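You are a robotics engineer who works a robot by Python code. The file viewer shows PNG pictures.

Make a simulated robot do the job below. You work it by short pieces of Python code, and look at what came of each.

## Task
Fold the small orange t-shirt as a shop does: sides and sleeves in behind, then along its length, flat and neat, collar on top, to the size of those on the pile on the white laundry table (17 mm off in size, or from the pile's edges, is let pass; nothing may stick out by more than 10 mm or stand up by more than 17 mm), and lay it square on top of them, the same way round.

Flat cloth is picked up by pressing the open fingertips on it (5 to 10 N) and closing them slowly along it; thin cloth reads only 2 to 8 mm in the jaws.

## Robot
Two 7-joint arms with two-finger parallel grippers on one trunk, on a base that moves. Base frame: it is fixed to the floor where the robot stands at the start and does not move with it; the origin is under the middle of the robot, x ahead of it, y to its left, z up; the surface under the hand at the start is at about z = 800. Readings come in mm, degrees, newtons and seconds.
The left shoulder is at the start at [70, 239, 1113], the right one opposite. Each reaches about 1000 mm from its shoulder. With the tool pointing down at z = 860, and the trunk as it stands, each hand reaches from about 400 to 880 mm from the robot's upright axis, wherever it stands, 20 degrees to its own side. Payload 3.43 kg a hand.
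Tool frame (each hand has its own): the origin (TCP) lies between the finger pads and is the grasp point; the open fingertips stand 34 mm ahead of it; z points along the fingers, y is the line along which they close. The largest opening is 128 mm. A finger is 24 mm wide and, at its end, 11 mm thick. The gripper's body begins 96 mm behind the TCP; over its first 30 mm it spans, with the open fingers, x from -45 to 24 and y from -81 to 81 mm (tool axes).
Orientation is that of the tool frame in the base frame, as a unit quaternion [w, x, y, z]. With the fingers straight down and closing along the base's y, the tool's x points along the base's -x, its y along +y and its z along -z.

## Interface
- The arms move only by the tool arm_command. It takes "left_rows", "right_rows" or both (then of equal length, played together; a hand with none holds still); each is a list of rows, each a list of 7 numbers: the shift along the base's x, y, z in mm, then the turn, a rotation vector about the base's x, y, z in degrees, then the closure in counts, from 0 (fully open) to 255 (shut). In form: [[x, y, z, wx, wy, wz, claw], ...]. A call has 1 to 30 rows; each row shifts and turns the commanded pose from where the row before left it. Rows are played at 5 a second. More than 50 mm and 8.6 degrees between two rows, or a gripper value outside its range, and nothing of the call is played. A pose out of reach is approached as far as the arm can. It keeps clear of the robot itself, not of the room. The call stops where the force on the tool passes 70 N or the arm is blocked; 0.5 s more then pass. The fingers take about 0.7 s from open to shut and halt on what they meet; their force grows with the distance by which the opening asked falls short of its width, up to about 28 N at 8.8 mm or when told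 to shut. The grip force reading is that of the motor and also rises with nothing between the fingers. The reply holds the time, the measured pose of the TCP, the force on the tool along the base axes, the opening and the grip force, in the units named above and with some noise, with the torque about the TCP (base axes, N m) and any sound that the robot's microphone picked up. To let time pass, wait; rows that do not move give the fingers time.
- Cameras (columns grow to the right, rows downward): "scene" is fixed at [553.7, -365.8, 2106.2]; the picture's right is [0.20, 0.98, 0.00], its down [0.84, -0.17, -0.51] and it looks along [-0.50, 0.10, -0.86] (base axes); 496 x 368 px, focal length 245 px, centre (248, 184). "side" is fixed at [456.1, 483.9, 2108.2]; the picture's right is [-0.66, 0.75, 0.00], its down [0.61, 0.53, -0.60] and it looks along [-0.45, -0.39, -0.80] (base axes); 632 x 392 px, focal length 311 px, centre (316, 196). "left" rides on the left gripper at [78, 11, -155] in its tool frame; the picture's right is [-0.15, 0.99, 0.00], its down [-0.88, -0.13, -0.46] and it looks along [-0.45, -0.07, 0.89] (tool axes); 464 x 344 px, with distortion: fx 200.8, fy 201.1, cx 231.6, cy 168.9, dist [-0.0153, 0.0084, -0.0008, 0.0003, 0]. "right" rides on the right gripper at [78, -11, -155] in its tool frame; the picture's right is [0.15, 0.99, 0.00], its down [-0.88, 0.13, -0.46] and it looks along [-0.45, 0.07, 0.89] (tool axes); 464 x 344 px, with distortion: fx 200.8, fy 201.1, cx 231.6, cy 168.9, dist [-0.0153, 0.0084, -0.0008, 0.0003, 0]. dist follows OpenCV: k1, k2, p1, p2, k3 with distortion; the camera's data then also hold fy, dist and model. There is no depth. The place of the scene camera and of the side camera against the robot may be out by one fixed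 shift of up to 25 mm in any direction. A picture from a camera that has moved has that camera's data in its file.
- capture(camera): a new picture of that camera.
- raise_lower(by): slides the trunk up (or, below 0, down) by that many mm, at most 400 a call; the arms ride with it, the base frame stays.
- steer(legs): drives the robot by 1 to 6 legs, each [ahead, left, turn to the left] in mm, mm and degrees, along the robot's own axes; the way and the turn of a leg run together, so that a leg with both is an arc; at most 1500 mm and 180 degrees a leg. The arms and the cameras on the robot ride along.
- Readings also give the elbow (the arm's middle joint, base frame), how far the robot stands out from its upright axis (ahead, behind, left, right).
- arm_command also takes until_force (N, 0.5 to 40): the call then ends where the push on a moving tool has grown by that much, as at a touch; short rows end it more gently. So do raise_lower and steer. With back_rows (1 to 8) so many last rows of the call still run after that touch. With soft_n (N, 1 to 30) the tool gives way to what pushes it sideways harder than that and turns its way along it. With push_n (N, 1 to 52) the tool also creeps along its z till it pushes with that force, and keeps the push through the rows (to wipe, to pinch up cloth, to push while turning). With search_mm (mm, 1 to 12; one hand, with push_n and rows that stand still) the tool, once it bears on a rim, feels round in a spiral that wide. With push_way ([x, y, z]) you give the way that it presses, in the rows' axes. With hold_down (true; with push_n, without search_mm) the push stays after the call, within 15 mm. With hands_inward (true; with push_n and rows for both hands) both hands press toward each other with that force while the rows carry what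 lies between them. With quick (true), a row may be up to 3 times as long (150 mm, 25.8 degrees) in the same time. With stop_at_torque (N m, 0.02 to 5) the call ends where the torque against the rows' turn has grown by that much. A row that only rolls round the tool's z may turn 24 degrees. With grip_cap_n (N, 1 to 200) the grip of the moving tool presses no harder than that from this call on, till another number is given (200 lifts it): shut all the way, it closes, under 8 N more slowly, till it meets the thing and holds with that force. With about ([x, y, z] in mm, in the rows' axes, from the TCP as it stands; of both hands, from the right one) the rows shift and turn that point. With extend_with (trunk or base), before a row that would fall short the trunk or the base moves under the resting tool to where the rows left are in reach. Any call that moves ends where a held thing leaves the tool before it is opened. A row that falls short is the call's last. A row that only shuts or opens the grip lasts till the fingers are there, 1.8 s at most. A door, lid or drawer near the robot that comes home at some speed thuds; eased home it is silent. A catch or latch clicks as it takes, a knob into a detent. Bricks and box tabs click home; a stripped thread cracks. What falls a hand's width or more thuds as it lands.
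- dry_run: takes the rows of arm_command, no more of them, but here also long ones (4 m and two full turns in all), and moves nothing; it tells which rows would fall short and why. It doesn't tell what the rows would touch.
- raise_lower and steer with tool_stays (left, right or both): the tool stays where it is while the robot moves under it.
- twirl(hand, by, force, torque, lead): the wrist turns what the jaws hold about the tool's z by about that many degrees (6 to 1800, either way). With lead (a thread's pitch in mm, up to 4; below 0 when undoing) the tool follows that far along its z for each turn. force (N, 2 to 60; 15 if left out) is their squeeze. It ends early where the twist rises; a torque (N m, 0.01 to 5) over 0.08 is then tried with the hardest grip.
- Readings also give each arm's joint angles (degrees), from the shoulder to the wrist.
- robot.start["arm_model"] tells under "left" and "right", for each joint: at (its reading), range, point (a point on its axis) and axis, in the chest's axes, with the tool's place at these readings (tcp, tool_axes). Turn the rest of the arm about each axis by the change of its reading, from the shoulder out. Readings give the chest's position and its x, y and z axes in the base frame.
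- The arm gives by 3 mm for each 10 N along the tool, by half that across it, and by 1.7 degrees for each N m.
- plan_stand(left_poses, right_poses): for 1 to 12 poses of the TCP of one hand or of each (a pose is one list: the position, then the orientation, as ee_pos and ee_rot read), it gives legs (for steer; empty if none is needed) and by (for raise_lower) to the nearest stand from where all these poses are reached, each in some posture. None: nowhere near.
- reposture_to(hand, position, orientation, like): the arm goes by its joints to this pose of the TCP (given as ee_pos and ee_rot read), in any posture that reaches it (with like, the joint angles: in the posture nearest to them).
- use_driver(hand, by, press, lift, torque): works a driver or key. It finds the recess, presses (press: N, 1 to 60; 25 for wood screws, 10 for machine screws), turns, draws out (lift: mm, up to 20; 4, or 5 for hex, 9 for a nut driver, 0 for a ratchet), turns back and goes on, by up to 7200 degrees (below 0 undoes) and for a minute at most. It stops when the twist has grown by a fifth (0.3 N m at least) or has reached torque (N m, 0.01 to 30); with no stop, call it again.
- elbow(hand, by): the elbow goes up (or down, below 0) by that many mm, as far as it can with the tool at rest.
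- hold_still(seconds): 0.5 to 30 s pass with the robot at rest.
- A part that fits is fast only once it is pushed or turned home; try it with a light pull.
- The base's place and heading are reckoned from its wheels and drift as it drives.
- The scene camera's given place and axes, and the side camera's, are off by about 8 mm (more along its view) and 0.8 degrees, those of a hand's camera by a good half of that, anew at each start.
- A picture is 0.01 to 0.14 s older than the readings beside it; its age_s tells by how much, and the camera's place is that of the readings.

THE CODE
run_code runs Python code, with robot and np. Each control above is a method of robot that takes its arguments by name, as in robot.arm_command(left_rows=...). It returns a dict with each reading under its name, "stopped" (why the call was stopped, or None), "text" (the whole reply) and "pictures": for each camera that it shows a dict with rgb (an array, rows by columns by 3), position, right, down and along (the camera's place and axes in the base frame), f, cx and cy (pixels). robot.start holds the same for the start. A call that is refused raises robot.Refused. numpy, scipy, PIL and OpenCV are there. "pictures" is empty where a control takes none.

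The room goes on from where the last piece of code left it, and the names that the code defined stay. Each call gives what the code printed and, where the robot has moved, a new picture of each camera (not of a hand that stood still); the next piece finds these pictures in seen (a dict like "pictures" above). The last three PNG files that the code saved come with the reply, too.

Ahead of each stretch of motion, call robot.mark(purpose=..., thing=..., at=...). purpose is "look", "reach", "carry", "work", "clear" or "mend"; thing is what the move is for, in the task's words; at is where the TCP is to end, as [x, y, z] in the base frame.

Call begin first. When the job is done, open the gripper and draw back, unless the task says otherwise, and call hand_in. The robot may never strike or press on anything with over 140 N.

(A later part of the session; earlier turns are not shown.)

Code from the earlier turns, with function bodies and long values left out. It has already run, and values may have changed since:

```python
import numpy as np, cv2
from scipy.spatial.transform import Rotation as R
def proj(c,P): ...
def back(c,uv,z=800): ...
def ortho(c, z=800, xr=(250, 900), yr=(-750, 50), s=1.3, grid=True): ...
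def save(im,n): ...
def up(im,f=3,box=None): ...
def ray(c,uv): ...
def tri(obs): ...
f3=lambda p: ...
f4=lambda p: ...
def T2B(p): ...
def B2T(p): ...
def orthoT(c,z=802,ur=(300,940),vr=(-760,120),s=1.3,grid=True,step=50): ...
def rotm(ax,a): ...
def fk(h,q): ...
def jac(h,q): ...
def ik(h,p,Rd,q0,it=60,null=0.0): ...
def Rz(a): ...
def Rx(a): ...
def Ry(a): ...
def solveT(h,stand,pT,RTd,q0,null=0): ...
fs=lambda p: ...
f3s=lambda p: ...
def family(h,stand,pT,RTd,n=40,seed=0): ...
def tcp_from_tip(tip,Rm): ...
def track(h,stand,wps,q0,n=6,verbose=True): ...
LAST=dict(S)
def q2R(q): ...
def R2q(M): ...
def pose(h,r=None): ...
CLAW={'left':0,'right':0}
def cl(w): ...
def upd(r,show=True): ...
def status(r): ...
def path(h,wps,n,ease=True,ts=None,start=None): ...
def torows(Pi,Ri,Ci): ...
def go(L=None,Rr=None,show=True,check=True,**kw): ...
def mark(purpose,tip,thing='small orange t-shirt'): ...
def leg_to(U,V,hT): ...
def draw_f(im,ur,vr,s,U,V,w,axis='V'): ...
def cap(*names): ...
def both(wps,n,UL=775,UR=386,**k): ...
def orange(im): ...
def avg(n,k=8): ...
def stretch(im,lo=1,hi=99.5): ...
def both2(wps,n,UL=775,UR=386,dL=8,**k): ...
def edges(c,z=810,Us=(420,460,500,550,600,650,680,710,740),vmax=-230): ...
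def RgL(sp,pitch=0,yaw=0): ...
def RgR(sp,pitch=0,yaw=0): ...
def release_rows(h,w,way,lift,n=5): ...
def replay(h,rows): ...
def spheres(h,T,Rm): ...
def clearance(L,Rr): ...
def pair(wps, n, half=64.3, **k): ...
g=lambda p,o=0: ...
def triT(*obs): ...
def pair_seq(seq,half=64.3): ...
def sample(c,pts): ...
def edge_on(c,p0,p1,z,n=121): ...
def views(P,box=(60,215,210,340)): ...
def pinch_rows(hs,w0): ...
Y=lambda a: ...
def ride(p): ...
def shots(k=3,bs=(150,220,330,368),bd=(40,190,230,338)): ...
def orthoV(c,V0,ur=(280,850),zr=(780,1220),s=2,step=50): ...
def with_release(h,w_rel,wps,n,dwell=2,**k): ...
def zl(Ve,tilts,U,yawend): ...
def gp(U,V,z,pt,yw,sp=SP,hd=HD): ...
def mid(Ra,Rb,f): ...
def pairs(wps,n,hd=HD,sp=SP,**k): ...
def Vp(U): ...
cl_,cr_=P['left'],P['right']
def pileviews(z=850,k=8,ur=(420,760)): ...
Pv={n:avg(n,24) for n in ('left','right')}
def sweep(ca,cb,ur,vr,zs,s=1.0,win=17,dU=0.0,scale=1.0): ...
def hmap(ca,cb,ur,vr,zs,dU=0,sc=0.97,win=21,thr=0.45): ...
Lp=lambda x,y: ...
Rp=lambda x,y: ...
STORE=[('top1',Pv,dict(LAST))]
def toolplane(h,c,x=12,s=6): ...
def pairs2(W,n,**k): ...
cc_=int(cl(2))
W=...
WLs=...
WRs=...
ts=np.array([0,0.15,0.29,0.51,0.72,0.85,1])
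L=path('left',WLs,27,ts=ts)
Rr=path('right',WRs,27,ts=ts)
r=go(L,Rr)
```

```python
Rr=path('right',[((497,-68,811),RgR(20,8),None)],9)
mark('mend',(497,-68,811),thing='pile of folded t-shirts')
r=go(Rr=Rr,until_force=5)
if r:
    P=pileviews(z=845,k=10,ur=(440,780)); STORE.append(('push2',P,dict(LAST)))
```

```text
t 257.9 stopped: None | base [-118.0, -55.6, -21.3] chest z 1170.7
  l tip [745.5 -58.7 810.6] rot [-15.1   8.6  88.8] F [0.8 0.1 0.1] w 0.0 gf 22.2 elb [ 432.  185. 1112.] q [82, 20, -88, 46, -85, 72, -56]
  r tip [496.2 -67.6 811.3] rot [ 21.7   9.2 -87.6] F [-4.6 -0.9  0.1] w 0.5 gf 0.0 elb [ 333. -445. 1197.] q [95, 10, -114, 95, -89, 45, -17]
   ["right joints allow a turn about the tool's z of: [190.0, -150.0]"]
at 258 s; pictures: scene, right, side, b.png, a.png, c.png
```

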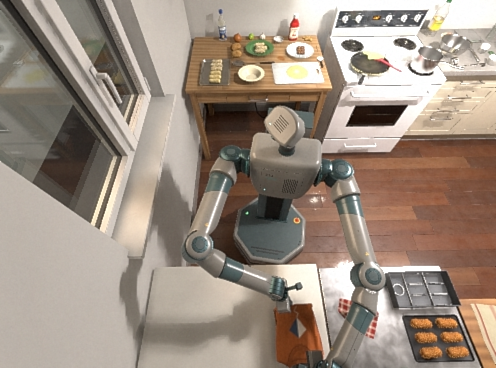

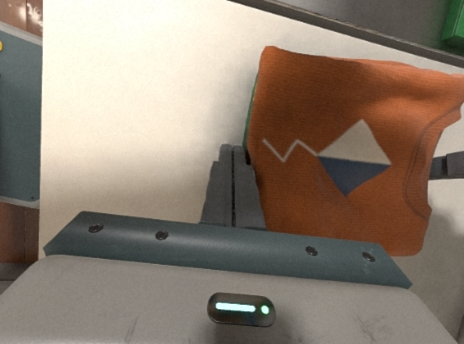

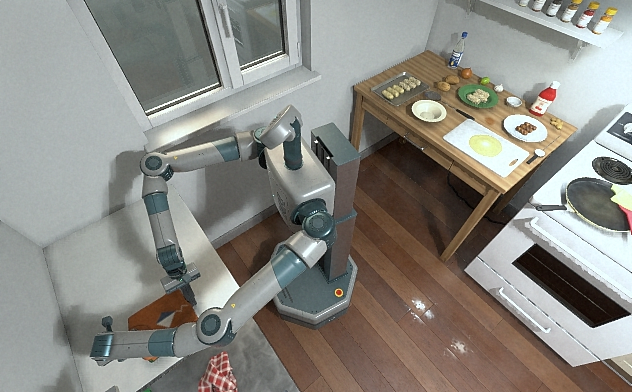

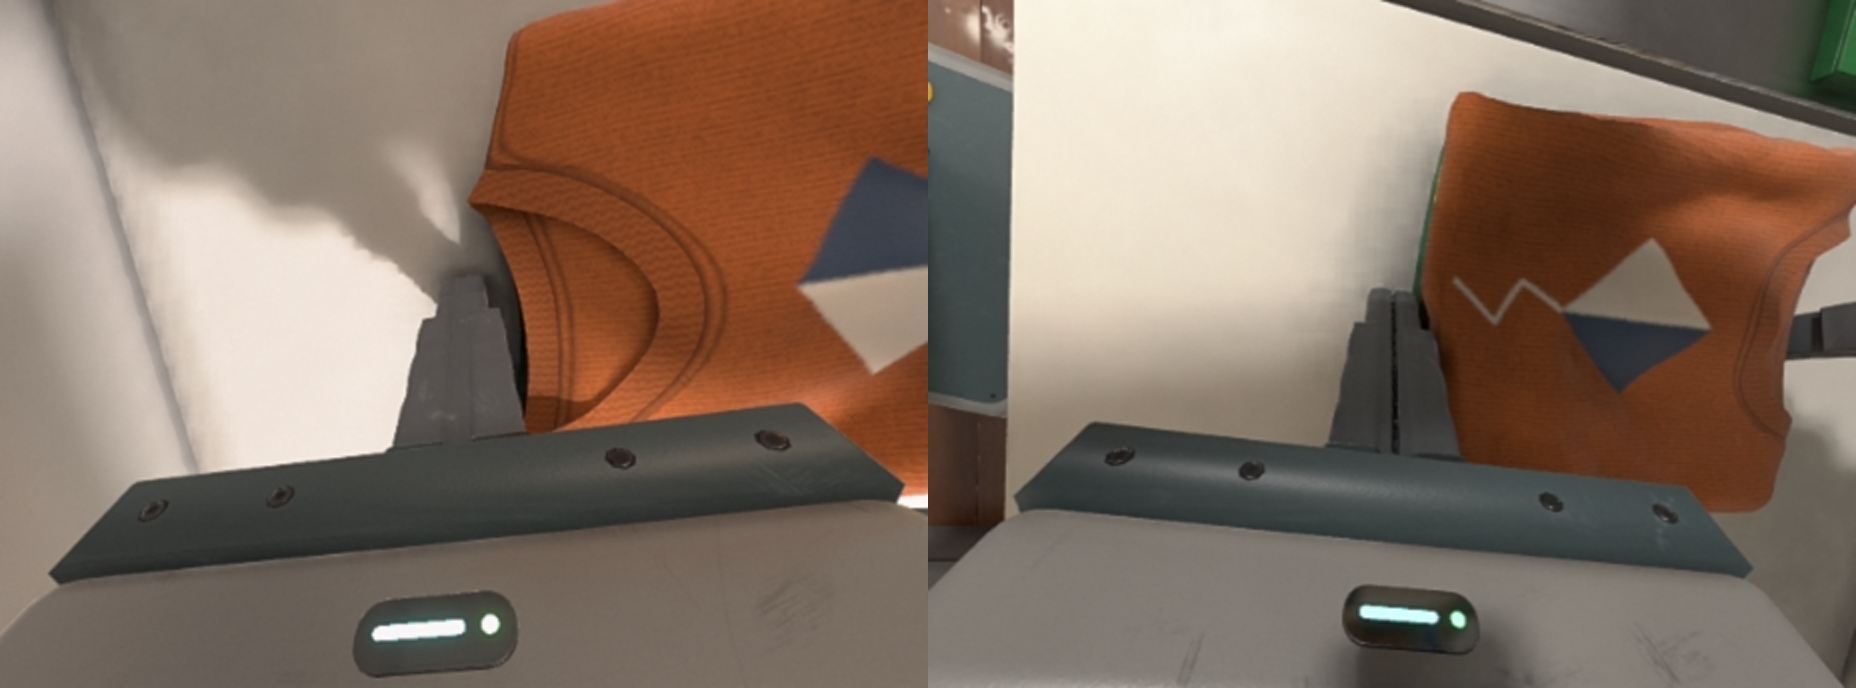

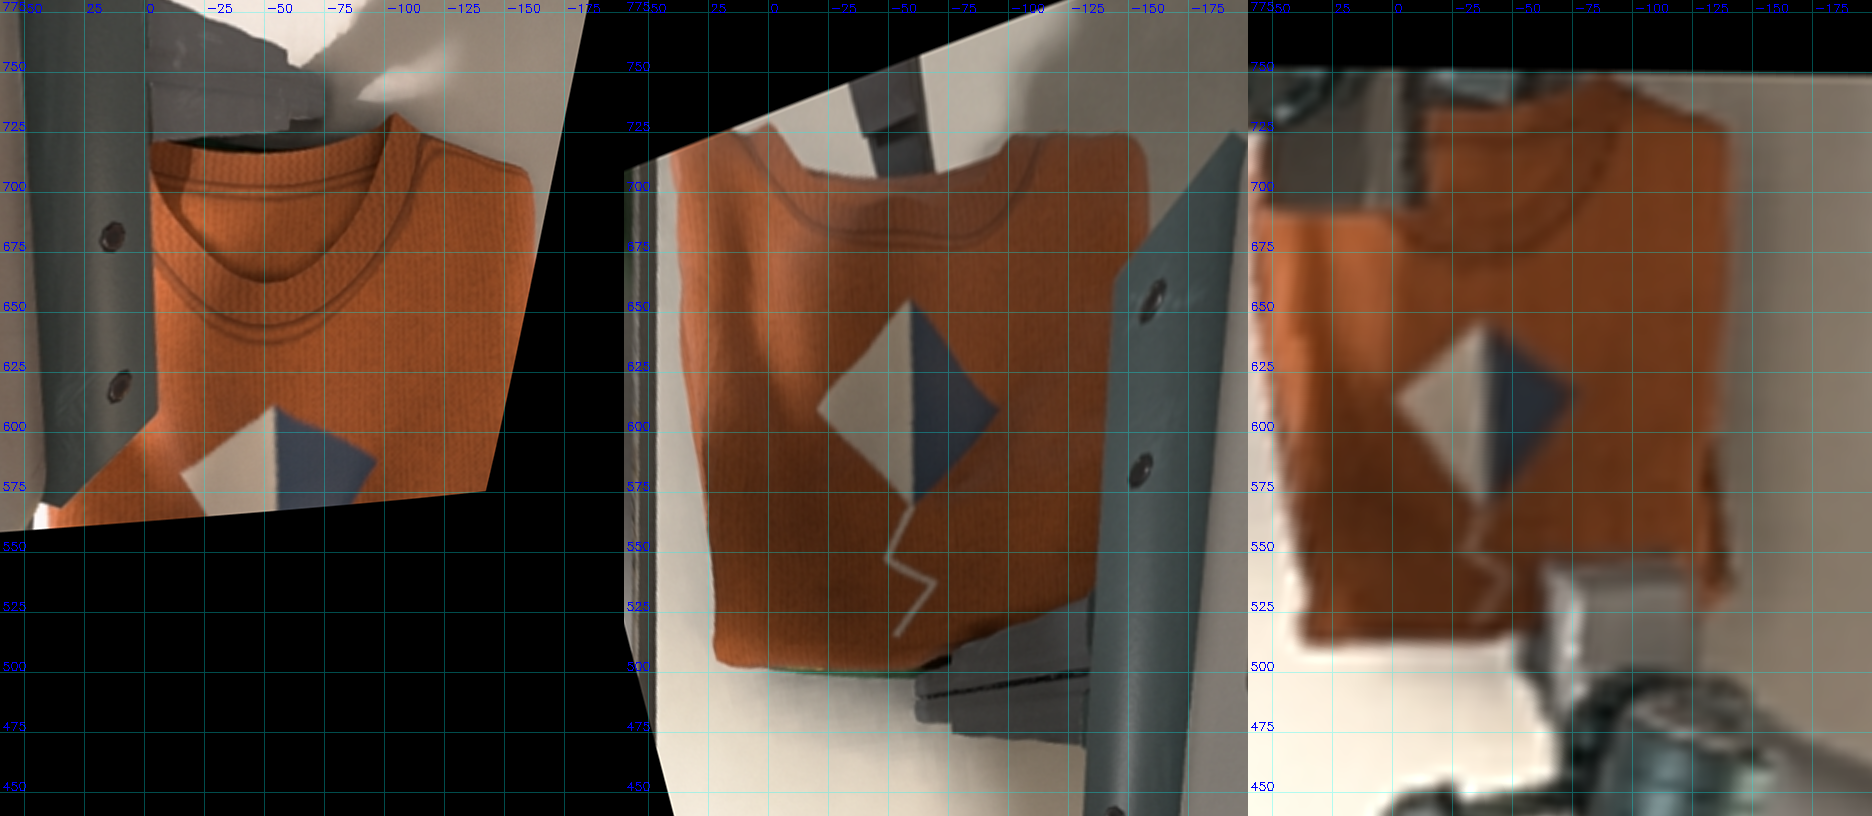

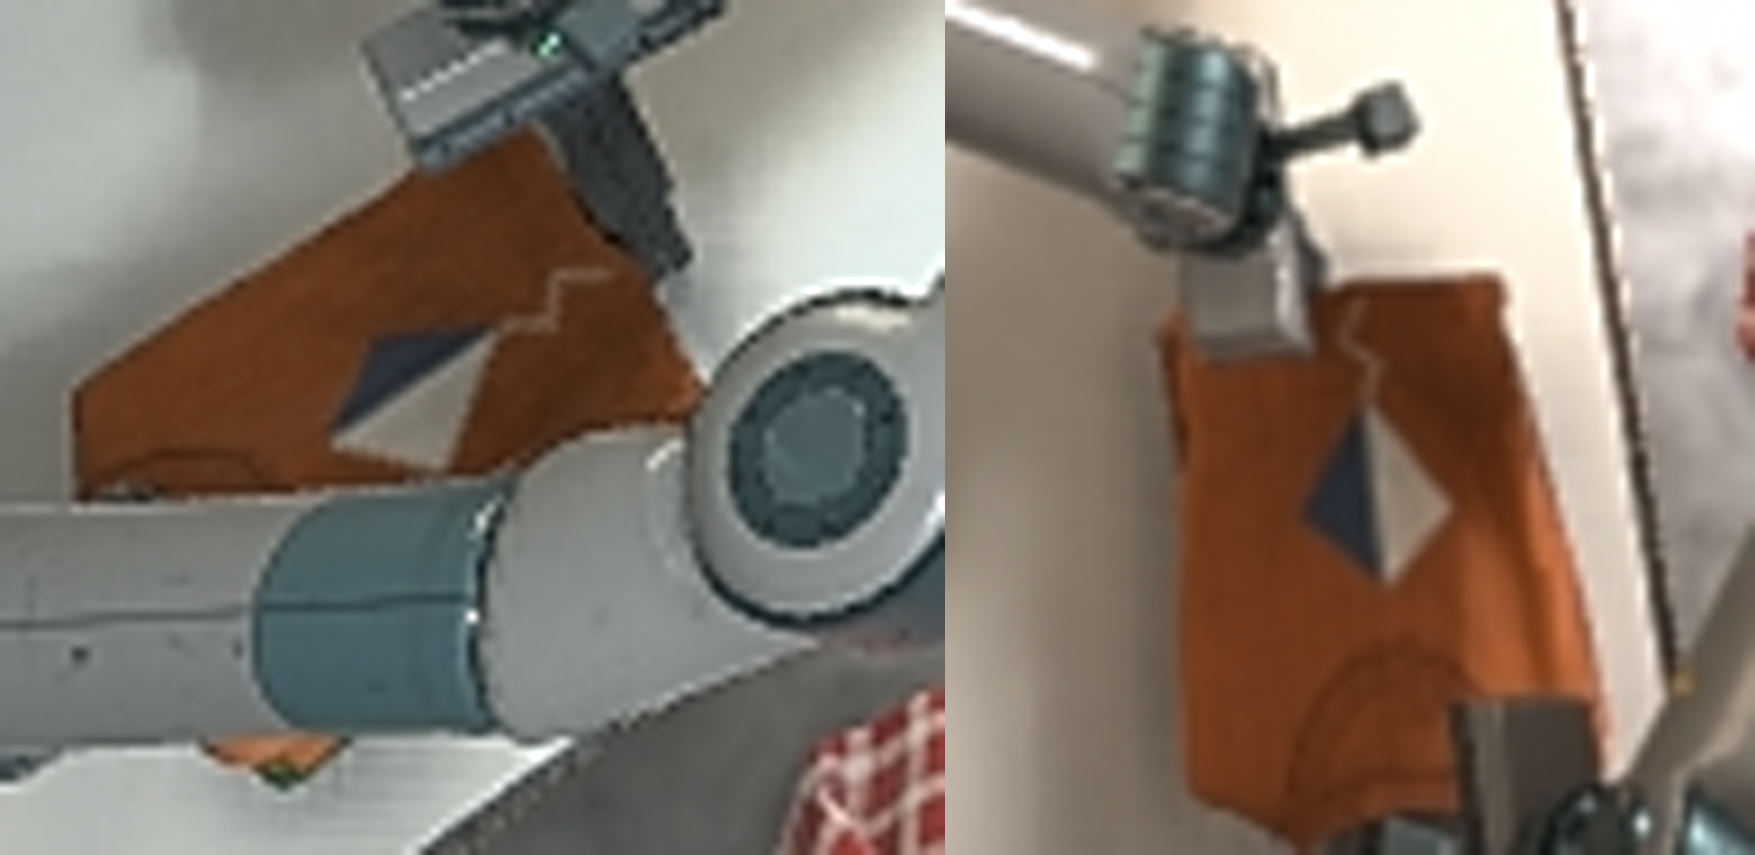

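```python
WLs=[((753,-58,822),RgL(15,4),None),((752,-45,870),RgL(16,5),None),((725,15,915),RgL(19,8),None),((685,62,905),RgL(22,10),None)]
WRs=[((486,-69,822),RgR(20,8),None),((483,-85,880),RgR(18,9),None),((570,-150,925),RgR(10,12),None),((685,-178,905),RgR(2,15),None)]
ts=np.array([0,0.17,0.36,0.66,1])
L=path('left',WLs,17,ts=ts); Rr=path('right',WRs,17,ts=ts)
print(min(clearance(L,Rr)),np.linalg.norm(np.array(Rr)[:,:3],axis=1).max())
mark('reach',(685,62,905))
r=go(L,Rr)
if r:
    P=pileviews(z=850,k=16,ur=(470,780)); STORE.append(('sides',P,dict(LAST)))
```

```text
116 36.40810984901589
t 261.9 stopped: None | base [-118.0, -55.6, -21.3] chest z 1170.3
  l tip [684.2  61.4 905.4] rot [-24.6   9.5  86.8] F [-0.9 -0.8  0. ] w 0.0 gf 21.7 elb [ 372.  373. 1145.] q [85, 47, -83, 81, -85, 70, -49]
  r tip [ 686.6 -177.9  904.3] rot [ 13.3  -9.8 -89.1] F [-1.  -0.8 -0.6] w 0.8 gf 0.1 elb [ 341. -384. 1230.] q [100, 1, -112, 57, -79, 65, -46]
   ["left joints allow a turn about the tool's z of: [120.0, -220.0]", "right joints allow a turn about the tool's z of: [230.0, -120.0]"]
at 262 s; pictures: scene, right, left, side, b.png, a.png, c.png
```

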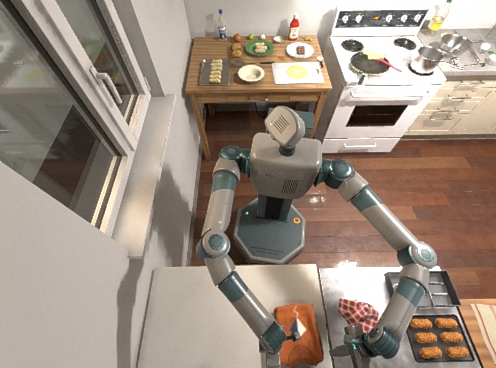

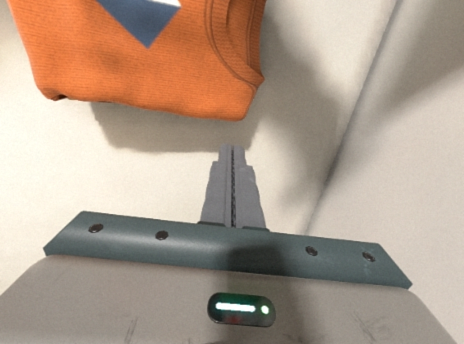

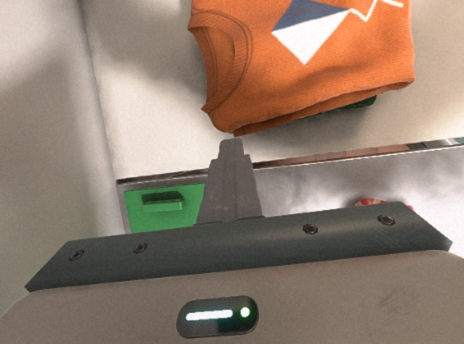

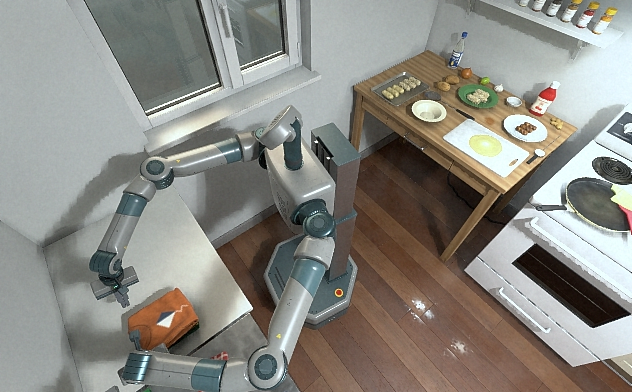

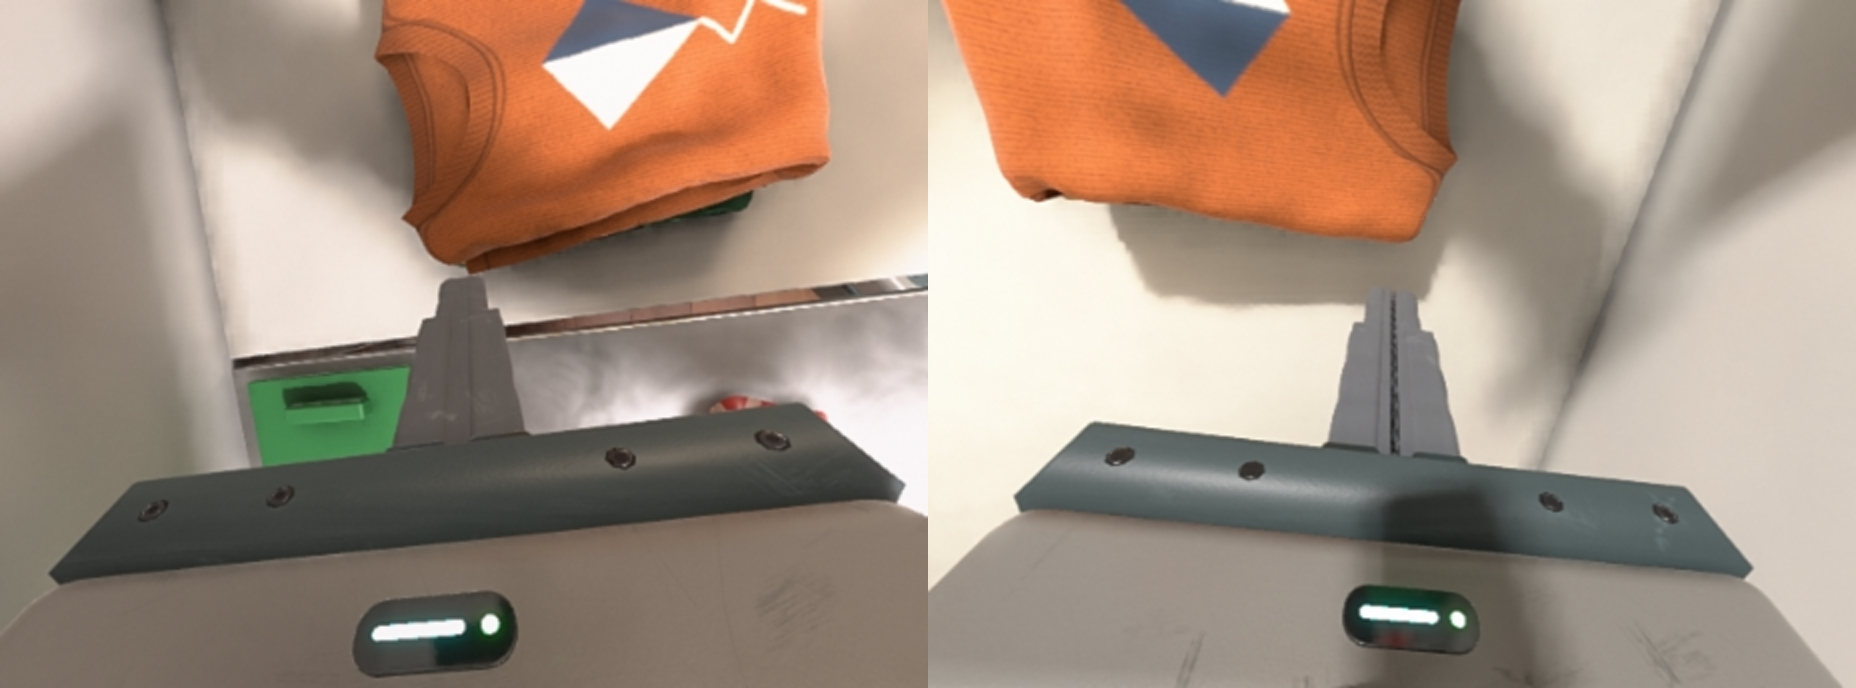

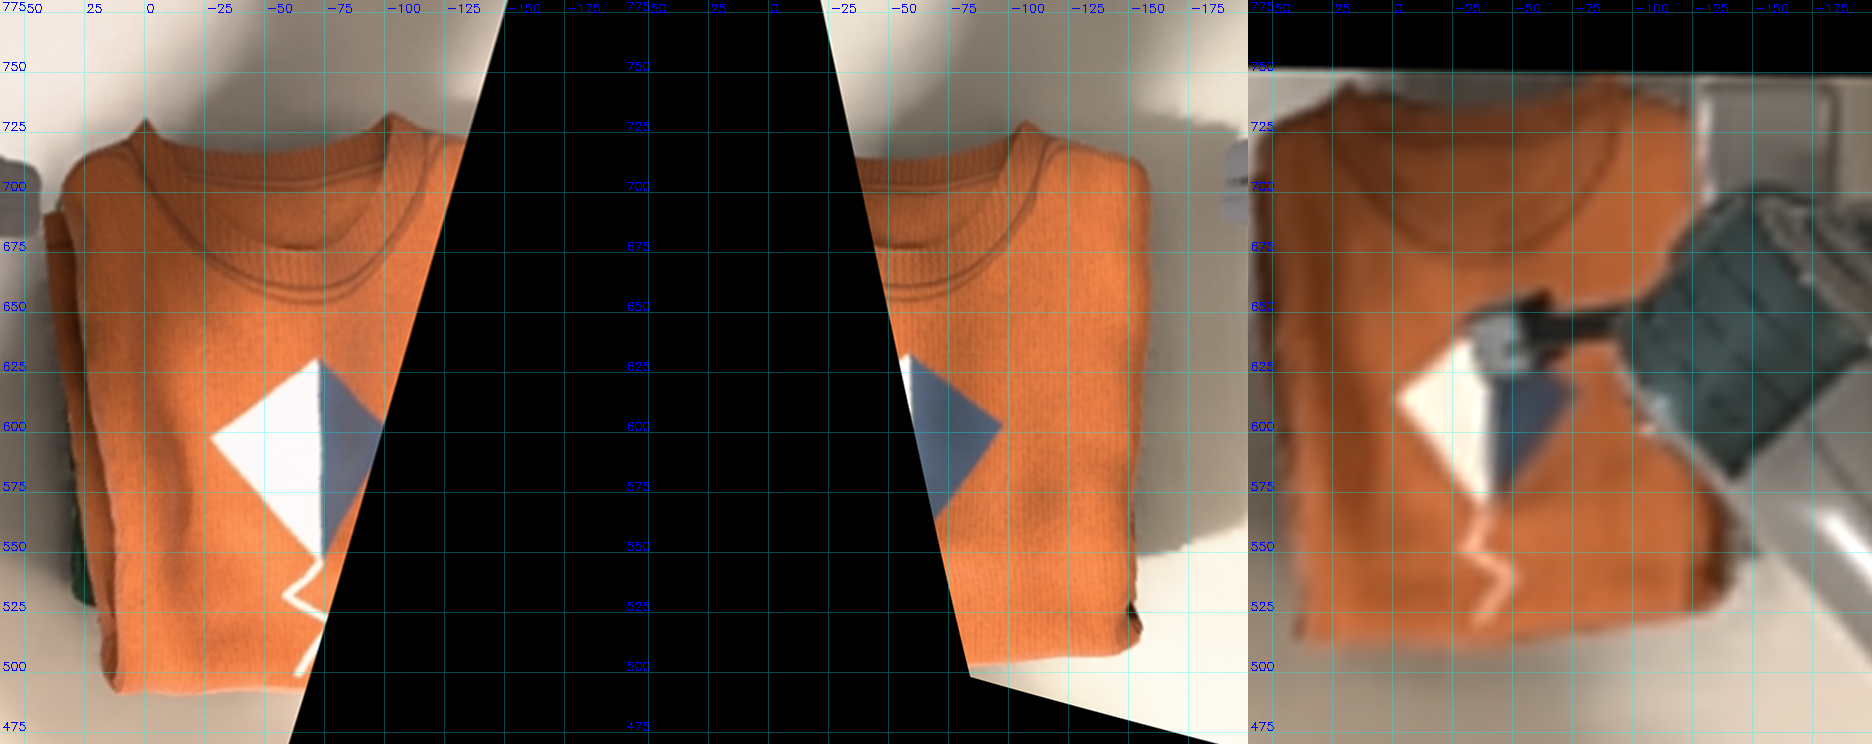

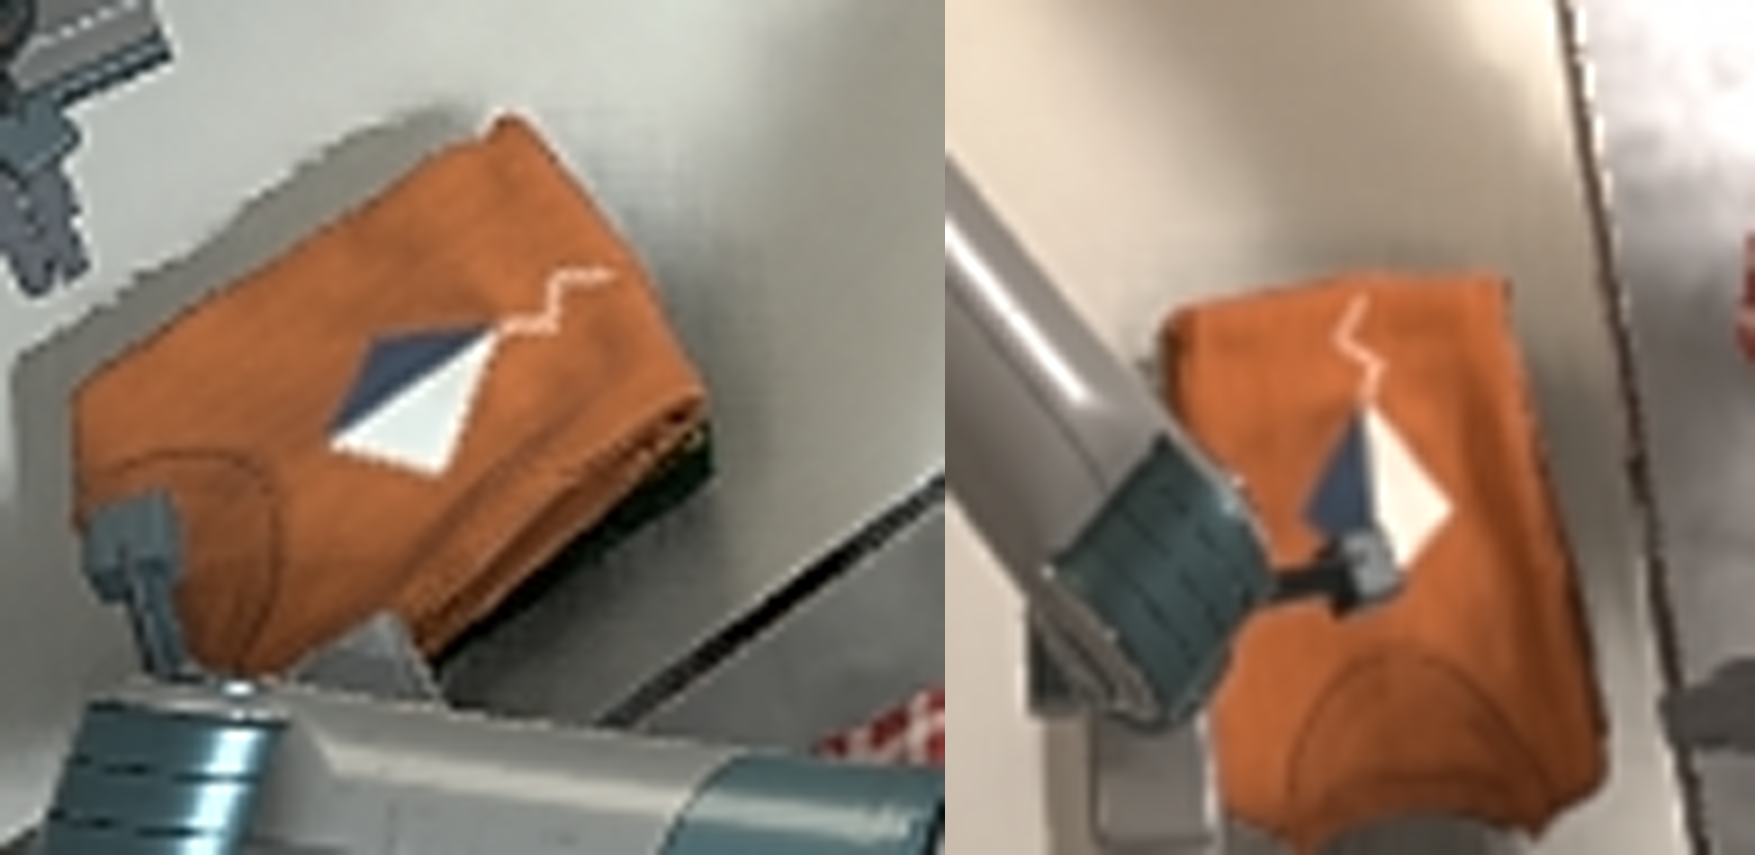

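```python
from scipy.optimize import least_squares
SD={n:(p,l) for n,p,l in STORE}
def px(x,y): return ((x-(928 if x>=928 else 0))/2-0.25,y/2-0.25)
OB=[]
def add(view,grp,h,**f):
    for k,v in f.items(): OB.append((view,h,grp+k,px(*v)))
add('push1','B','left',kt=(112,250),kr=(180,159),kl=(212,327),kb=(270,221),z2=(321,245),z1=(338,191),tail=(388,225))
add('push1','B','right',kt=(1735,213),kl=(1675,117),kr=(1638,282),kb=(1582,178),z2=(1542,146),z1=(1510,188),tail=(1476,131))
add('stop','B','left',kt=(889,268))
add('stop','B','right',kt=(1717,335),kl=(1662,246),kr=(1625,397),kb=(1571,316),z2=(1533,284),z1=(1503,324),tail=(1466,280))
add('push2','C','left',kt=(798,286),kr=(871,157),kl=(875,374),ctR=(469,203))
add('push2','C','right',kt=(1711,327),kl=(1652,238),kr=(1619,391),kb=(1562,311),z2=(1523,281),z1=(1495,323),tail=(1454,279))
add('sides','C','left',kt=(542,65),kl=(609,129),kb=(697,20),z2=(733,41),tail=(805,11),ctR=(374,57))
add('sides','C','right',kr=(1224,97),kt=(1289,13),ctR=(1457,158))
for nm,a,b in [('tail',(829,492),(1113,353)),('z1',(750,437),(1175,440)),('z2',(712,520),(1229,375)),('kb',(640,480),(1288,430)),('kt',(357,513),(1558,500)),('kl',(497,651),(1466,341)),('kr',(471,365),(1407,612)),('ctR',(75,395),(1770,752)),('ctL',(113,757),(1866,402))]:
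    OB.append(('top1','left','A'+nm,Lp(*a))); OB.append(('top1','right','A'+nm,Rp(*b)))
def fixcam(c,x):
    A=np.array([c['right'],c['down'],c['along']],float).T; d=dict(c)
    d['position']=np.array(c['position'],float)+A@x[:3]; A2=A@R.from_rotvec(np.radians(x[3:6])).as_matrix()
    d['right'],d['down'],d['along']=A2[:,0],A2[:,1],A2[:,2]; return d
def toolpt(h,view,x,y,s):
    p,Rm=pose(h,SD[view][1]); return T2B(p+Rm[:,0]*x+Rm[:,1]*y-Rm[:,2]*s)
FO=[]
for h,w,obs in (('left',46.2,[(-30,-10,-1,0),(30.5,-11,1,0),(-41,38,-1,1),(41.5,37,1,1)]),('right',45.6,[(-27.5,14,-1,0),(23.5,14,1,0),(-37,54,-1,1),(33.5,54,1,1)])):
    for y,s,sg,k in obs: FO.append((h,w,sg,k,proj(SD['top1'][0][h],toolpt(h,'top1',12,y,s)[None])[0][0]))
names=sorted({o[2] for o in OB}); X0=[]
for n in names: X0.append(tri([(SD[v][0][h],uv) for v,h,k,uv in OB if k==n])[0])
def res(x):
    cx={'left':x[:6],'right':x[6:12]}; X=x[16:].reshape(-1,3); r=[]
    for v,h,k,uv in OB: r+=list((proj(fixcam(SD[v][0][h],cx[h]),X[names.index(k)][None])[0][0]-uv)/0.5)
    for h,w,sg,k,uv in FO:
        y=sg*(w/2+(x[13] if k==0 else x[14])); r+=list((proj(fixcam(SD['top1'][0][h],cx[h]),toolpt(h,'top1',x[15],y,x[12] if k else 0)[None])[0][0]-uv)/0.5)
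    r+=list(x[[0,1,2,6,7,8]]/5)+list(x[[3,4,5,9,10,11]]/0.5)+[(x[13]-5.5)/1,(x[14]-16.5)/2,(x[15]-11.5)/1]
    return np.array(r)
x0=np.r_[np.zeros(12),44,5.5,16.5,12,np.ravel(X0)]
sol=least_squares(res,x0); x=sol.x; print(np.sqrt(np.mean(res(x0)**2)),np.sqrt(np.mean(sol.fun**2)))
print(x[:6].round(2),x[6:12].round(2),x[12:16].round(1)); CAL={'left':x[:6],'right':x[6:12]}
cov=np.linalg.inv(sol.jac.T@sol.jac); print(np.sqrt(np.diag(cov))[:12].round(2))
for n,X in zip(names,x[16:].reshape(-1,3)): print(n,B2T(X).round(1))
```

```text
4.011502545548094 0.6389474432916143
[ 1.4  4.2 -1.3  0.2 -0.5  0.5] [  1.1  -3.6 -11.9  -0.2   0.2   0.2] [45.7  6.  16.9 11.8]
[0.7 0.6 1.3 0.1 0.2 0.1 0.7 0.8 1.2 0.3 0.2 0.1]
ActL [682.5 -12.6 857.7]
ActR [ 676.8 -117.   853.7]
Akb [505.3 -59.1 875. ]
Akl [552.8 -24.7 866. ]
Akr [548.2 -97.  866.9]
Akt [579.8 -63.2 878.2]
Atail [459.6 -48.9 872.4]
Az1 [478.1 -65.6 869.3]
Az2 [489.6 -47.5 870.2]
Bkb [530.3 -56.2 875.5]
Bkl [575.4 -20.  866.2]
Bkr [574.6 -91.  864.9]
Bkt [605.  -56.8 877. ]
Btail [484.4 -47.2 872.6]
Bz1 [503.9 -63.5 868.9]
Bz2 [514.7 -45.2 868.8]
CctR [731.9 -99.5 853.4]
Ckb [555.9 -55.9 875.6]
Ckl [599.6 -18.5 866.8]
Ckr [602.1 -90.3 864.2]
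Ckt [630.6 -54.6 877. ]
Ctail [509.1 -49.1 870.5]
Cz1 [-7494.7   922.6 17194.4]
Cz2 [539.3 -45.5 869.5]
at 262 s; pictures: none, as the robot has not moved
```

```python
fx=lambda P_,h:fixcam(P_[h],CAL[h])
a,b=fixcam(cl_,CAL['left']),fixcam(cr_,CAL['right'])
print('yellow corner',triT((a,(140+604/4,27/4)),(b,(130+(903-800)/4,768/4))))
kw=dict(z=842,ur=(430,600),vr=(-190,50),s=3.2,step=25)
save(np.hstack([stretch(orthoT(c,**kw)) for c in (a,b)]),'/tmp/c.png')
a,b=fx(Pv,'left'),fx(Pv,'right')
im,Z,Q=hmap(a,b,(440,690),(-180,40),np.arange(840,895,1.0),sc=1.0)
o=orthoT(a,z=864,ur=(440,690),vr=(-180,40),s=4,step=25)
save(np.hstack([im,o]),'/tmp/a.png')
P=SD['sides'][0]
save(np.hstack([orthoT(fx(P,'left'),z=852,ur=(490,750),vr=(-110,60),s=4,step=10),orthoT(fx(P,'right'),z=860,ur=(490,750),vr=(-190,-40),s=4,step=10)]),'/tmp/b.png')
```

```text
yellow corner (array([ 464.1, -149.9,  834.2]), [0.4, 0.4])
at 262 s; pictures: c.png, a.png, b.png
```

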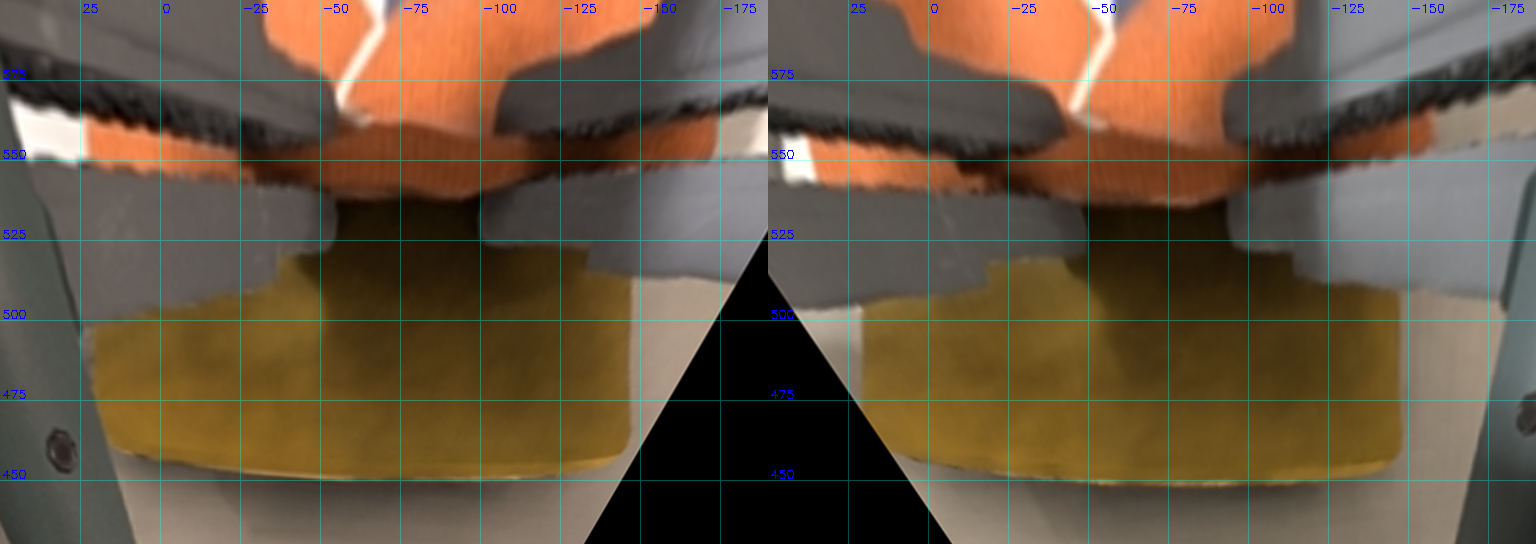

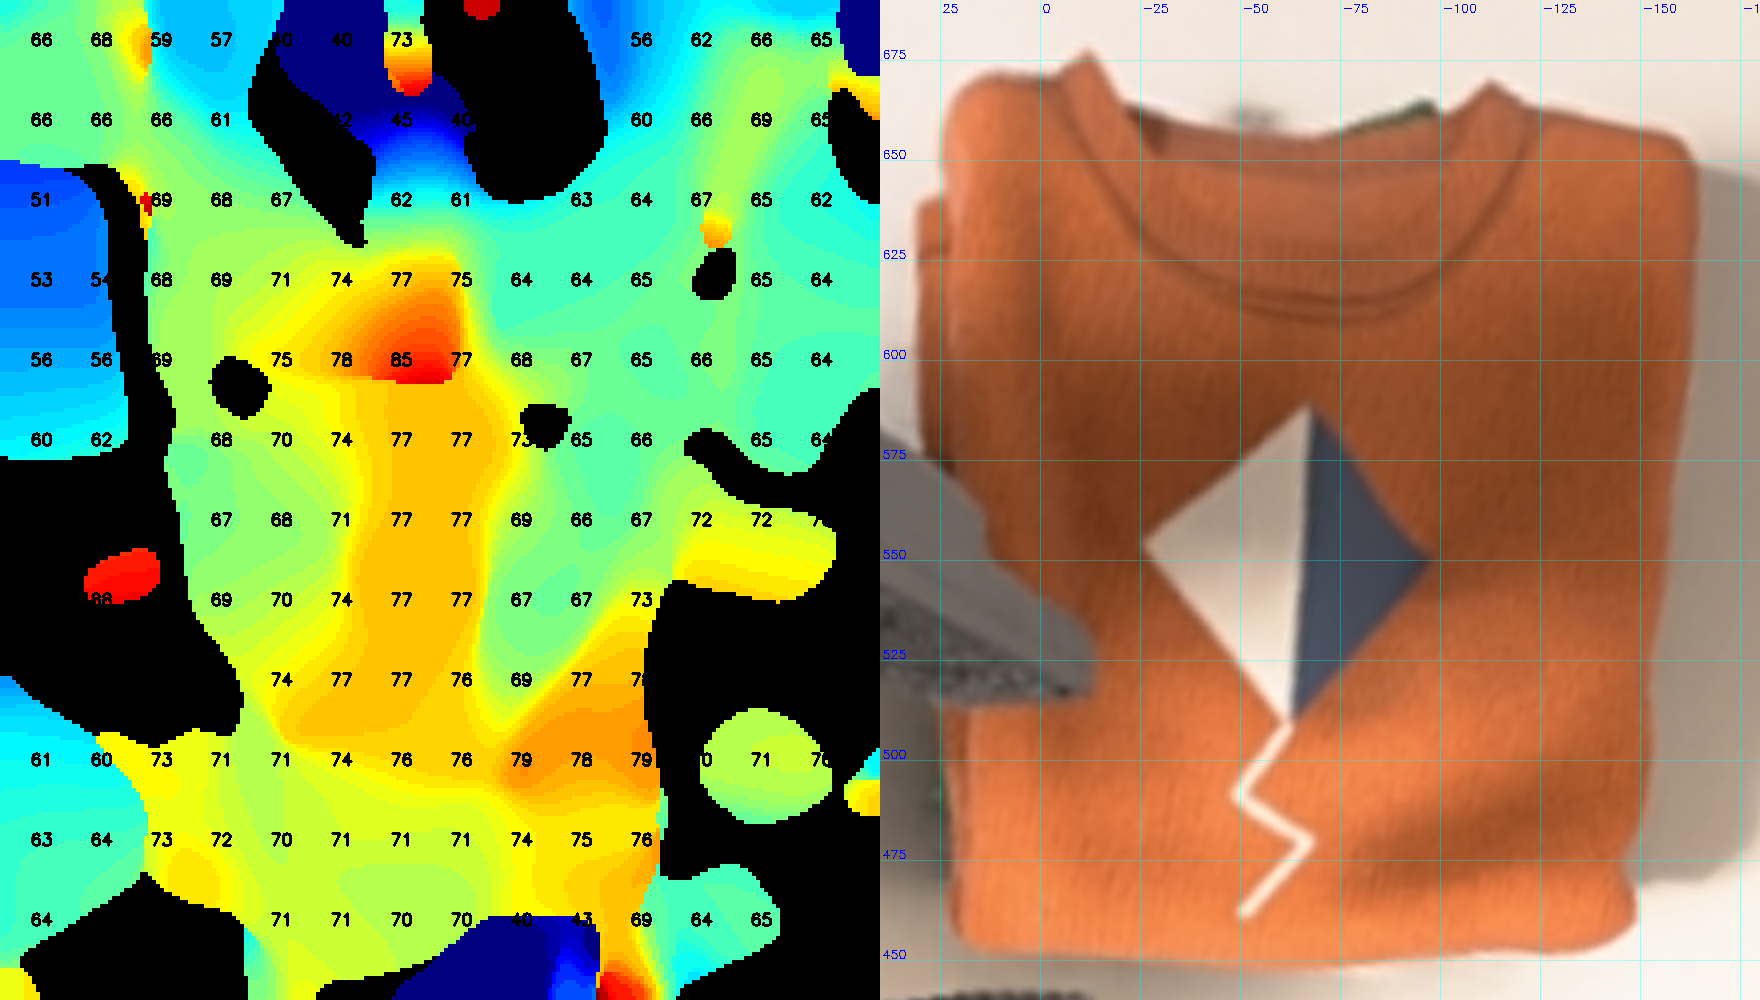

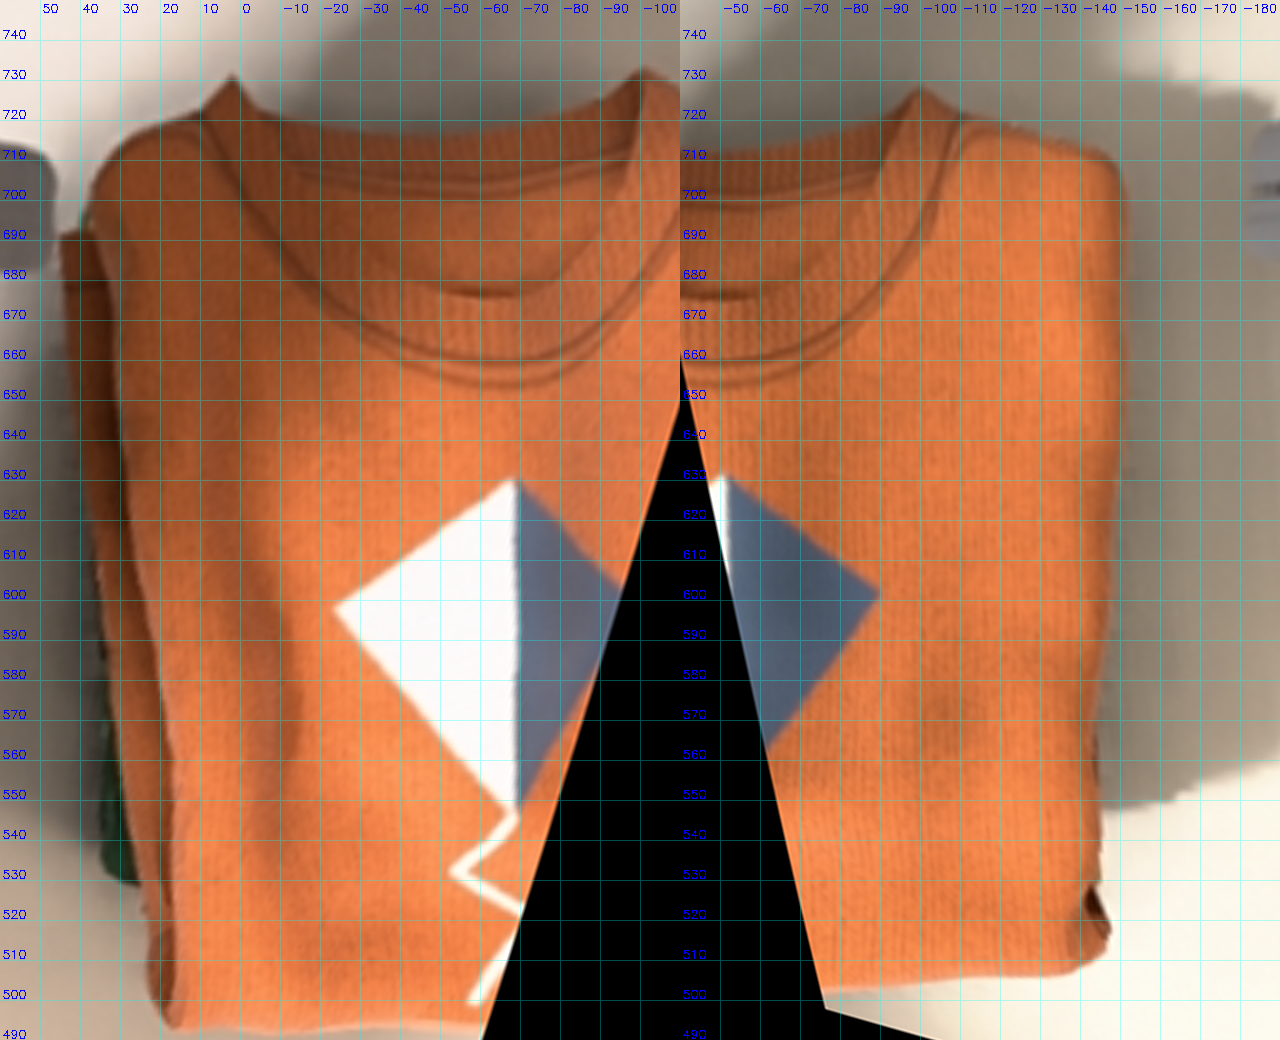

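```python
WLs=[((678,66,862),RgL(22,10),None),((676,61,842),RgL(22,10),None),((676,39,848),RgL(22,10),None)]
WRs=[((691,-176,872),RgR(-6,15),None),((692,-169,855),RgR(-10,15),None),((692,-145,849),RgR(-10,15),None)]
ts=np.array([0,0.25,0.45,1])
L=path('left',WLs,17,ts=ts); Rr=path('right',WRs,17,ts=ts)
print(min(clearance(L,Rr)))
mark('work',(676,39,848))
r=go(L,Rr)
def sideviews(k=10,zl=852,zr=860):
    P={n:avg(n,k) for n in ('left','right','scene','side')}
    save(np.hstack([up(P['left']['rgb'],2),up(P['right']['rgb'],2)]),'/tmp/a.png')
    save(np.hstack([orthoT(fx(P,'left'),z=zl,ur=(490,750),vr=(-130,60),s=4,step=10),orthoT(fx(P,'right'),z=zr,ur=(490,750),vr=(-190,40),s=4,step=10)]),'/tmp/b.png')
    save(np.hstack([up(P['side']['rgb'],9,(120,275,225,370)),up(P['scene']['rgb'],9,(250,273,340,368))]),'/tmp/c.png')
    return P
if r: P=sideviews(); STORE.append(('pat1',P,dict(LAST)))
```

```text
33
t 266.4 stopped: None | base [-118.0, -55.6, -21.3] chest z 1170.3
  l tip [675.8  39.6 847.7] rot [-24.8   9.2  86.8] F [-1.   0.5  0.1] w 0.0 gf 21.9 elb [ 375.  364. 1121.] q [81, 46, -86, 82, -88, 64, -47]
  r tip [ 691.6 -144.4  849.6] rot [  4.3 -19.7 -90.4] F [ 1.5 -1.6  1.3] w 0.8 gf 0.1 elb [ 348. -290. 1191.] q [95, -12, -118, 44, -84, 70, -42]
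   ["left joints allow a turn about the tool's z of: [120.0, -220.0]", "right joints allow a turn about the tool's z of: [220.0, -120.0]"]
at 266 s; pictures: scene, right, left, side, a.png, b.png, c.png
```

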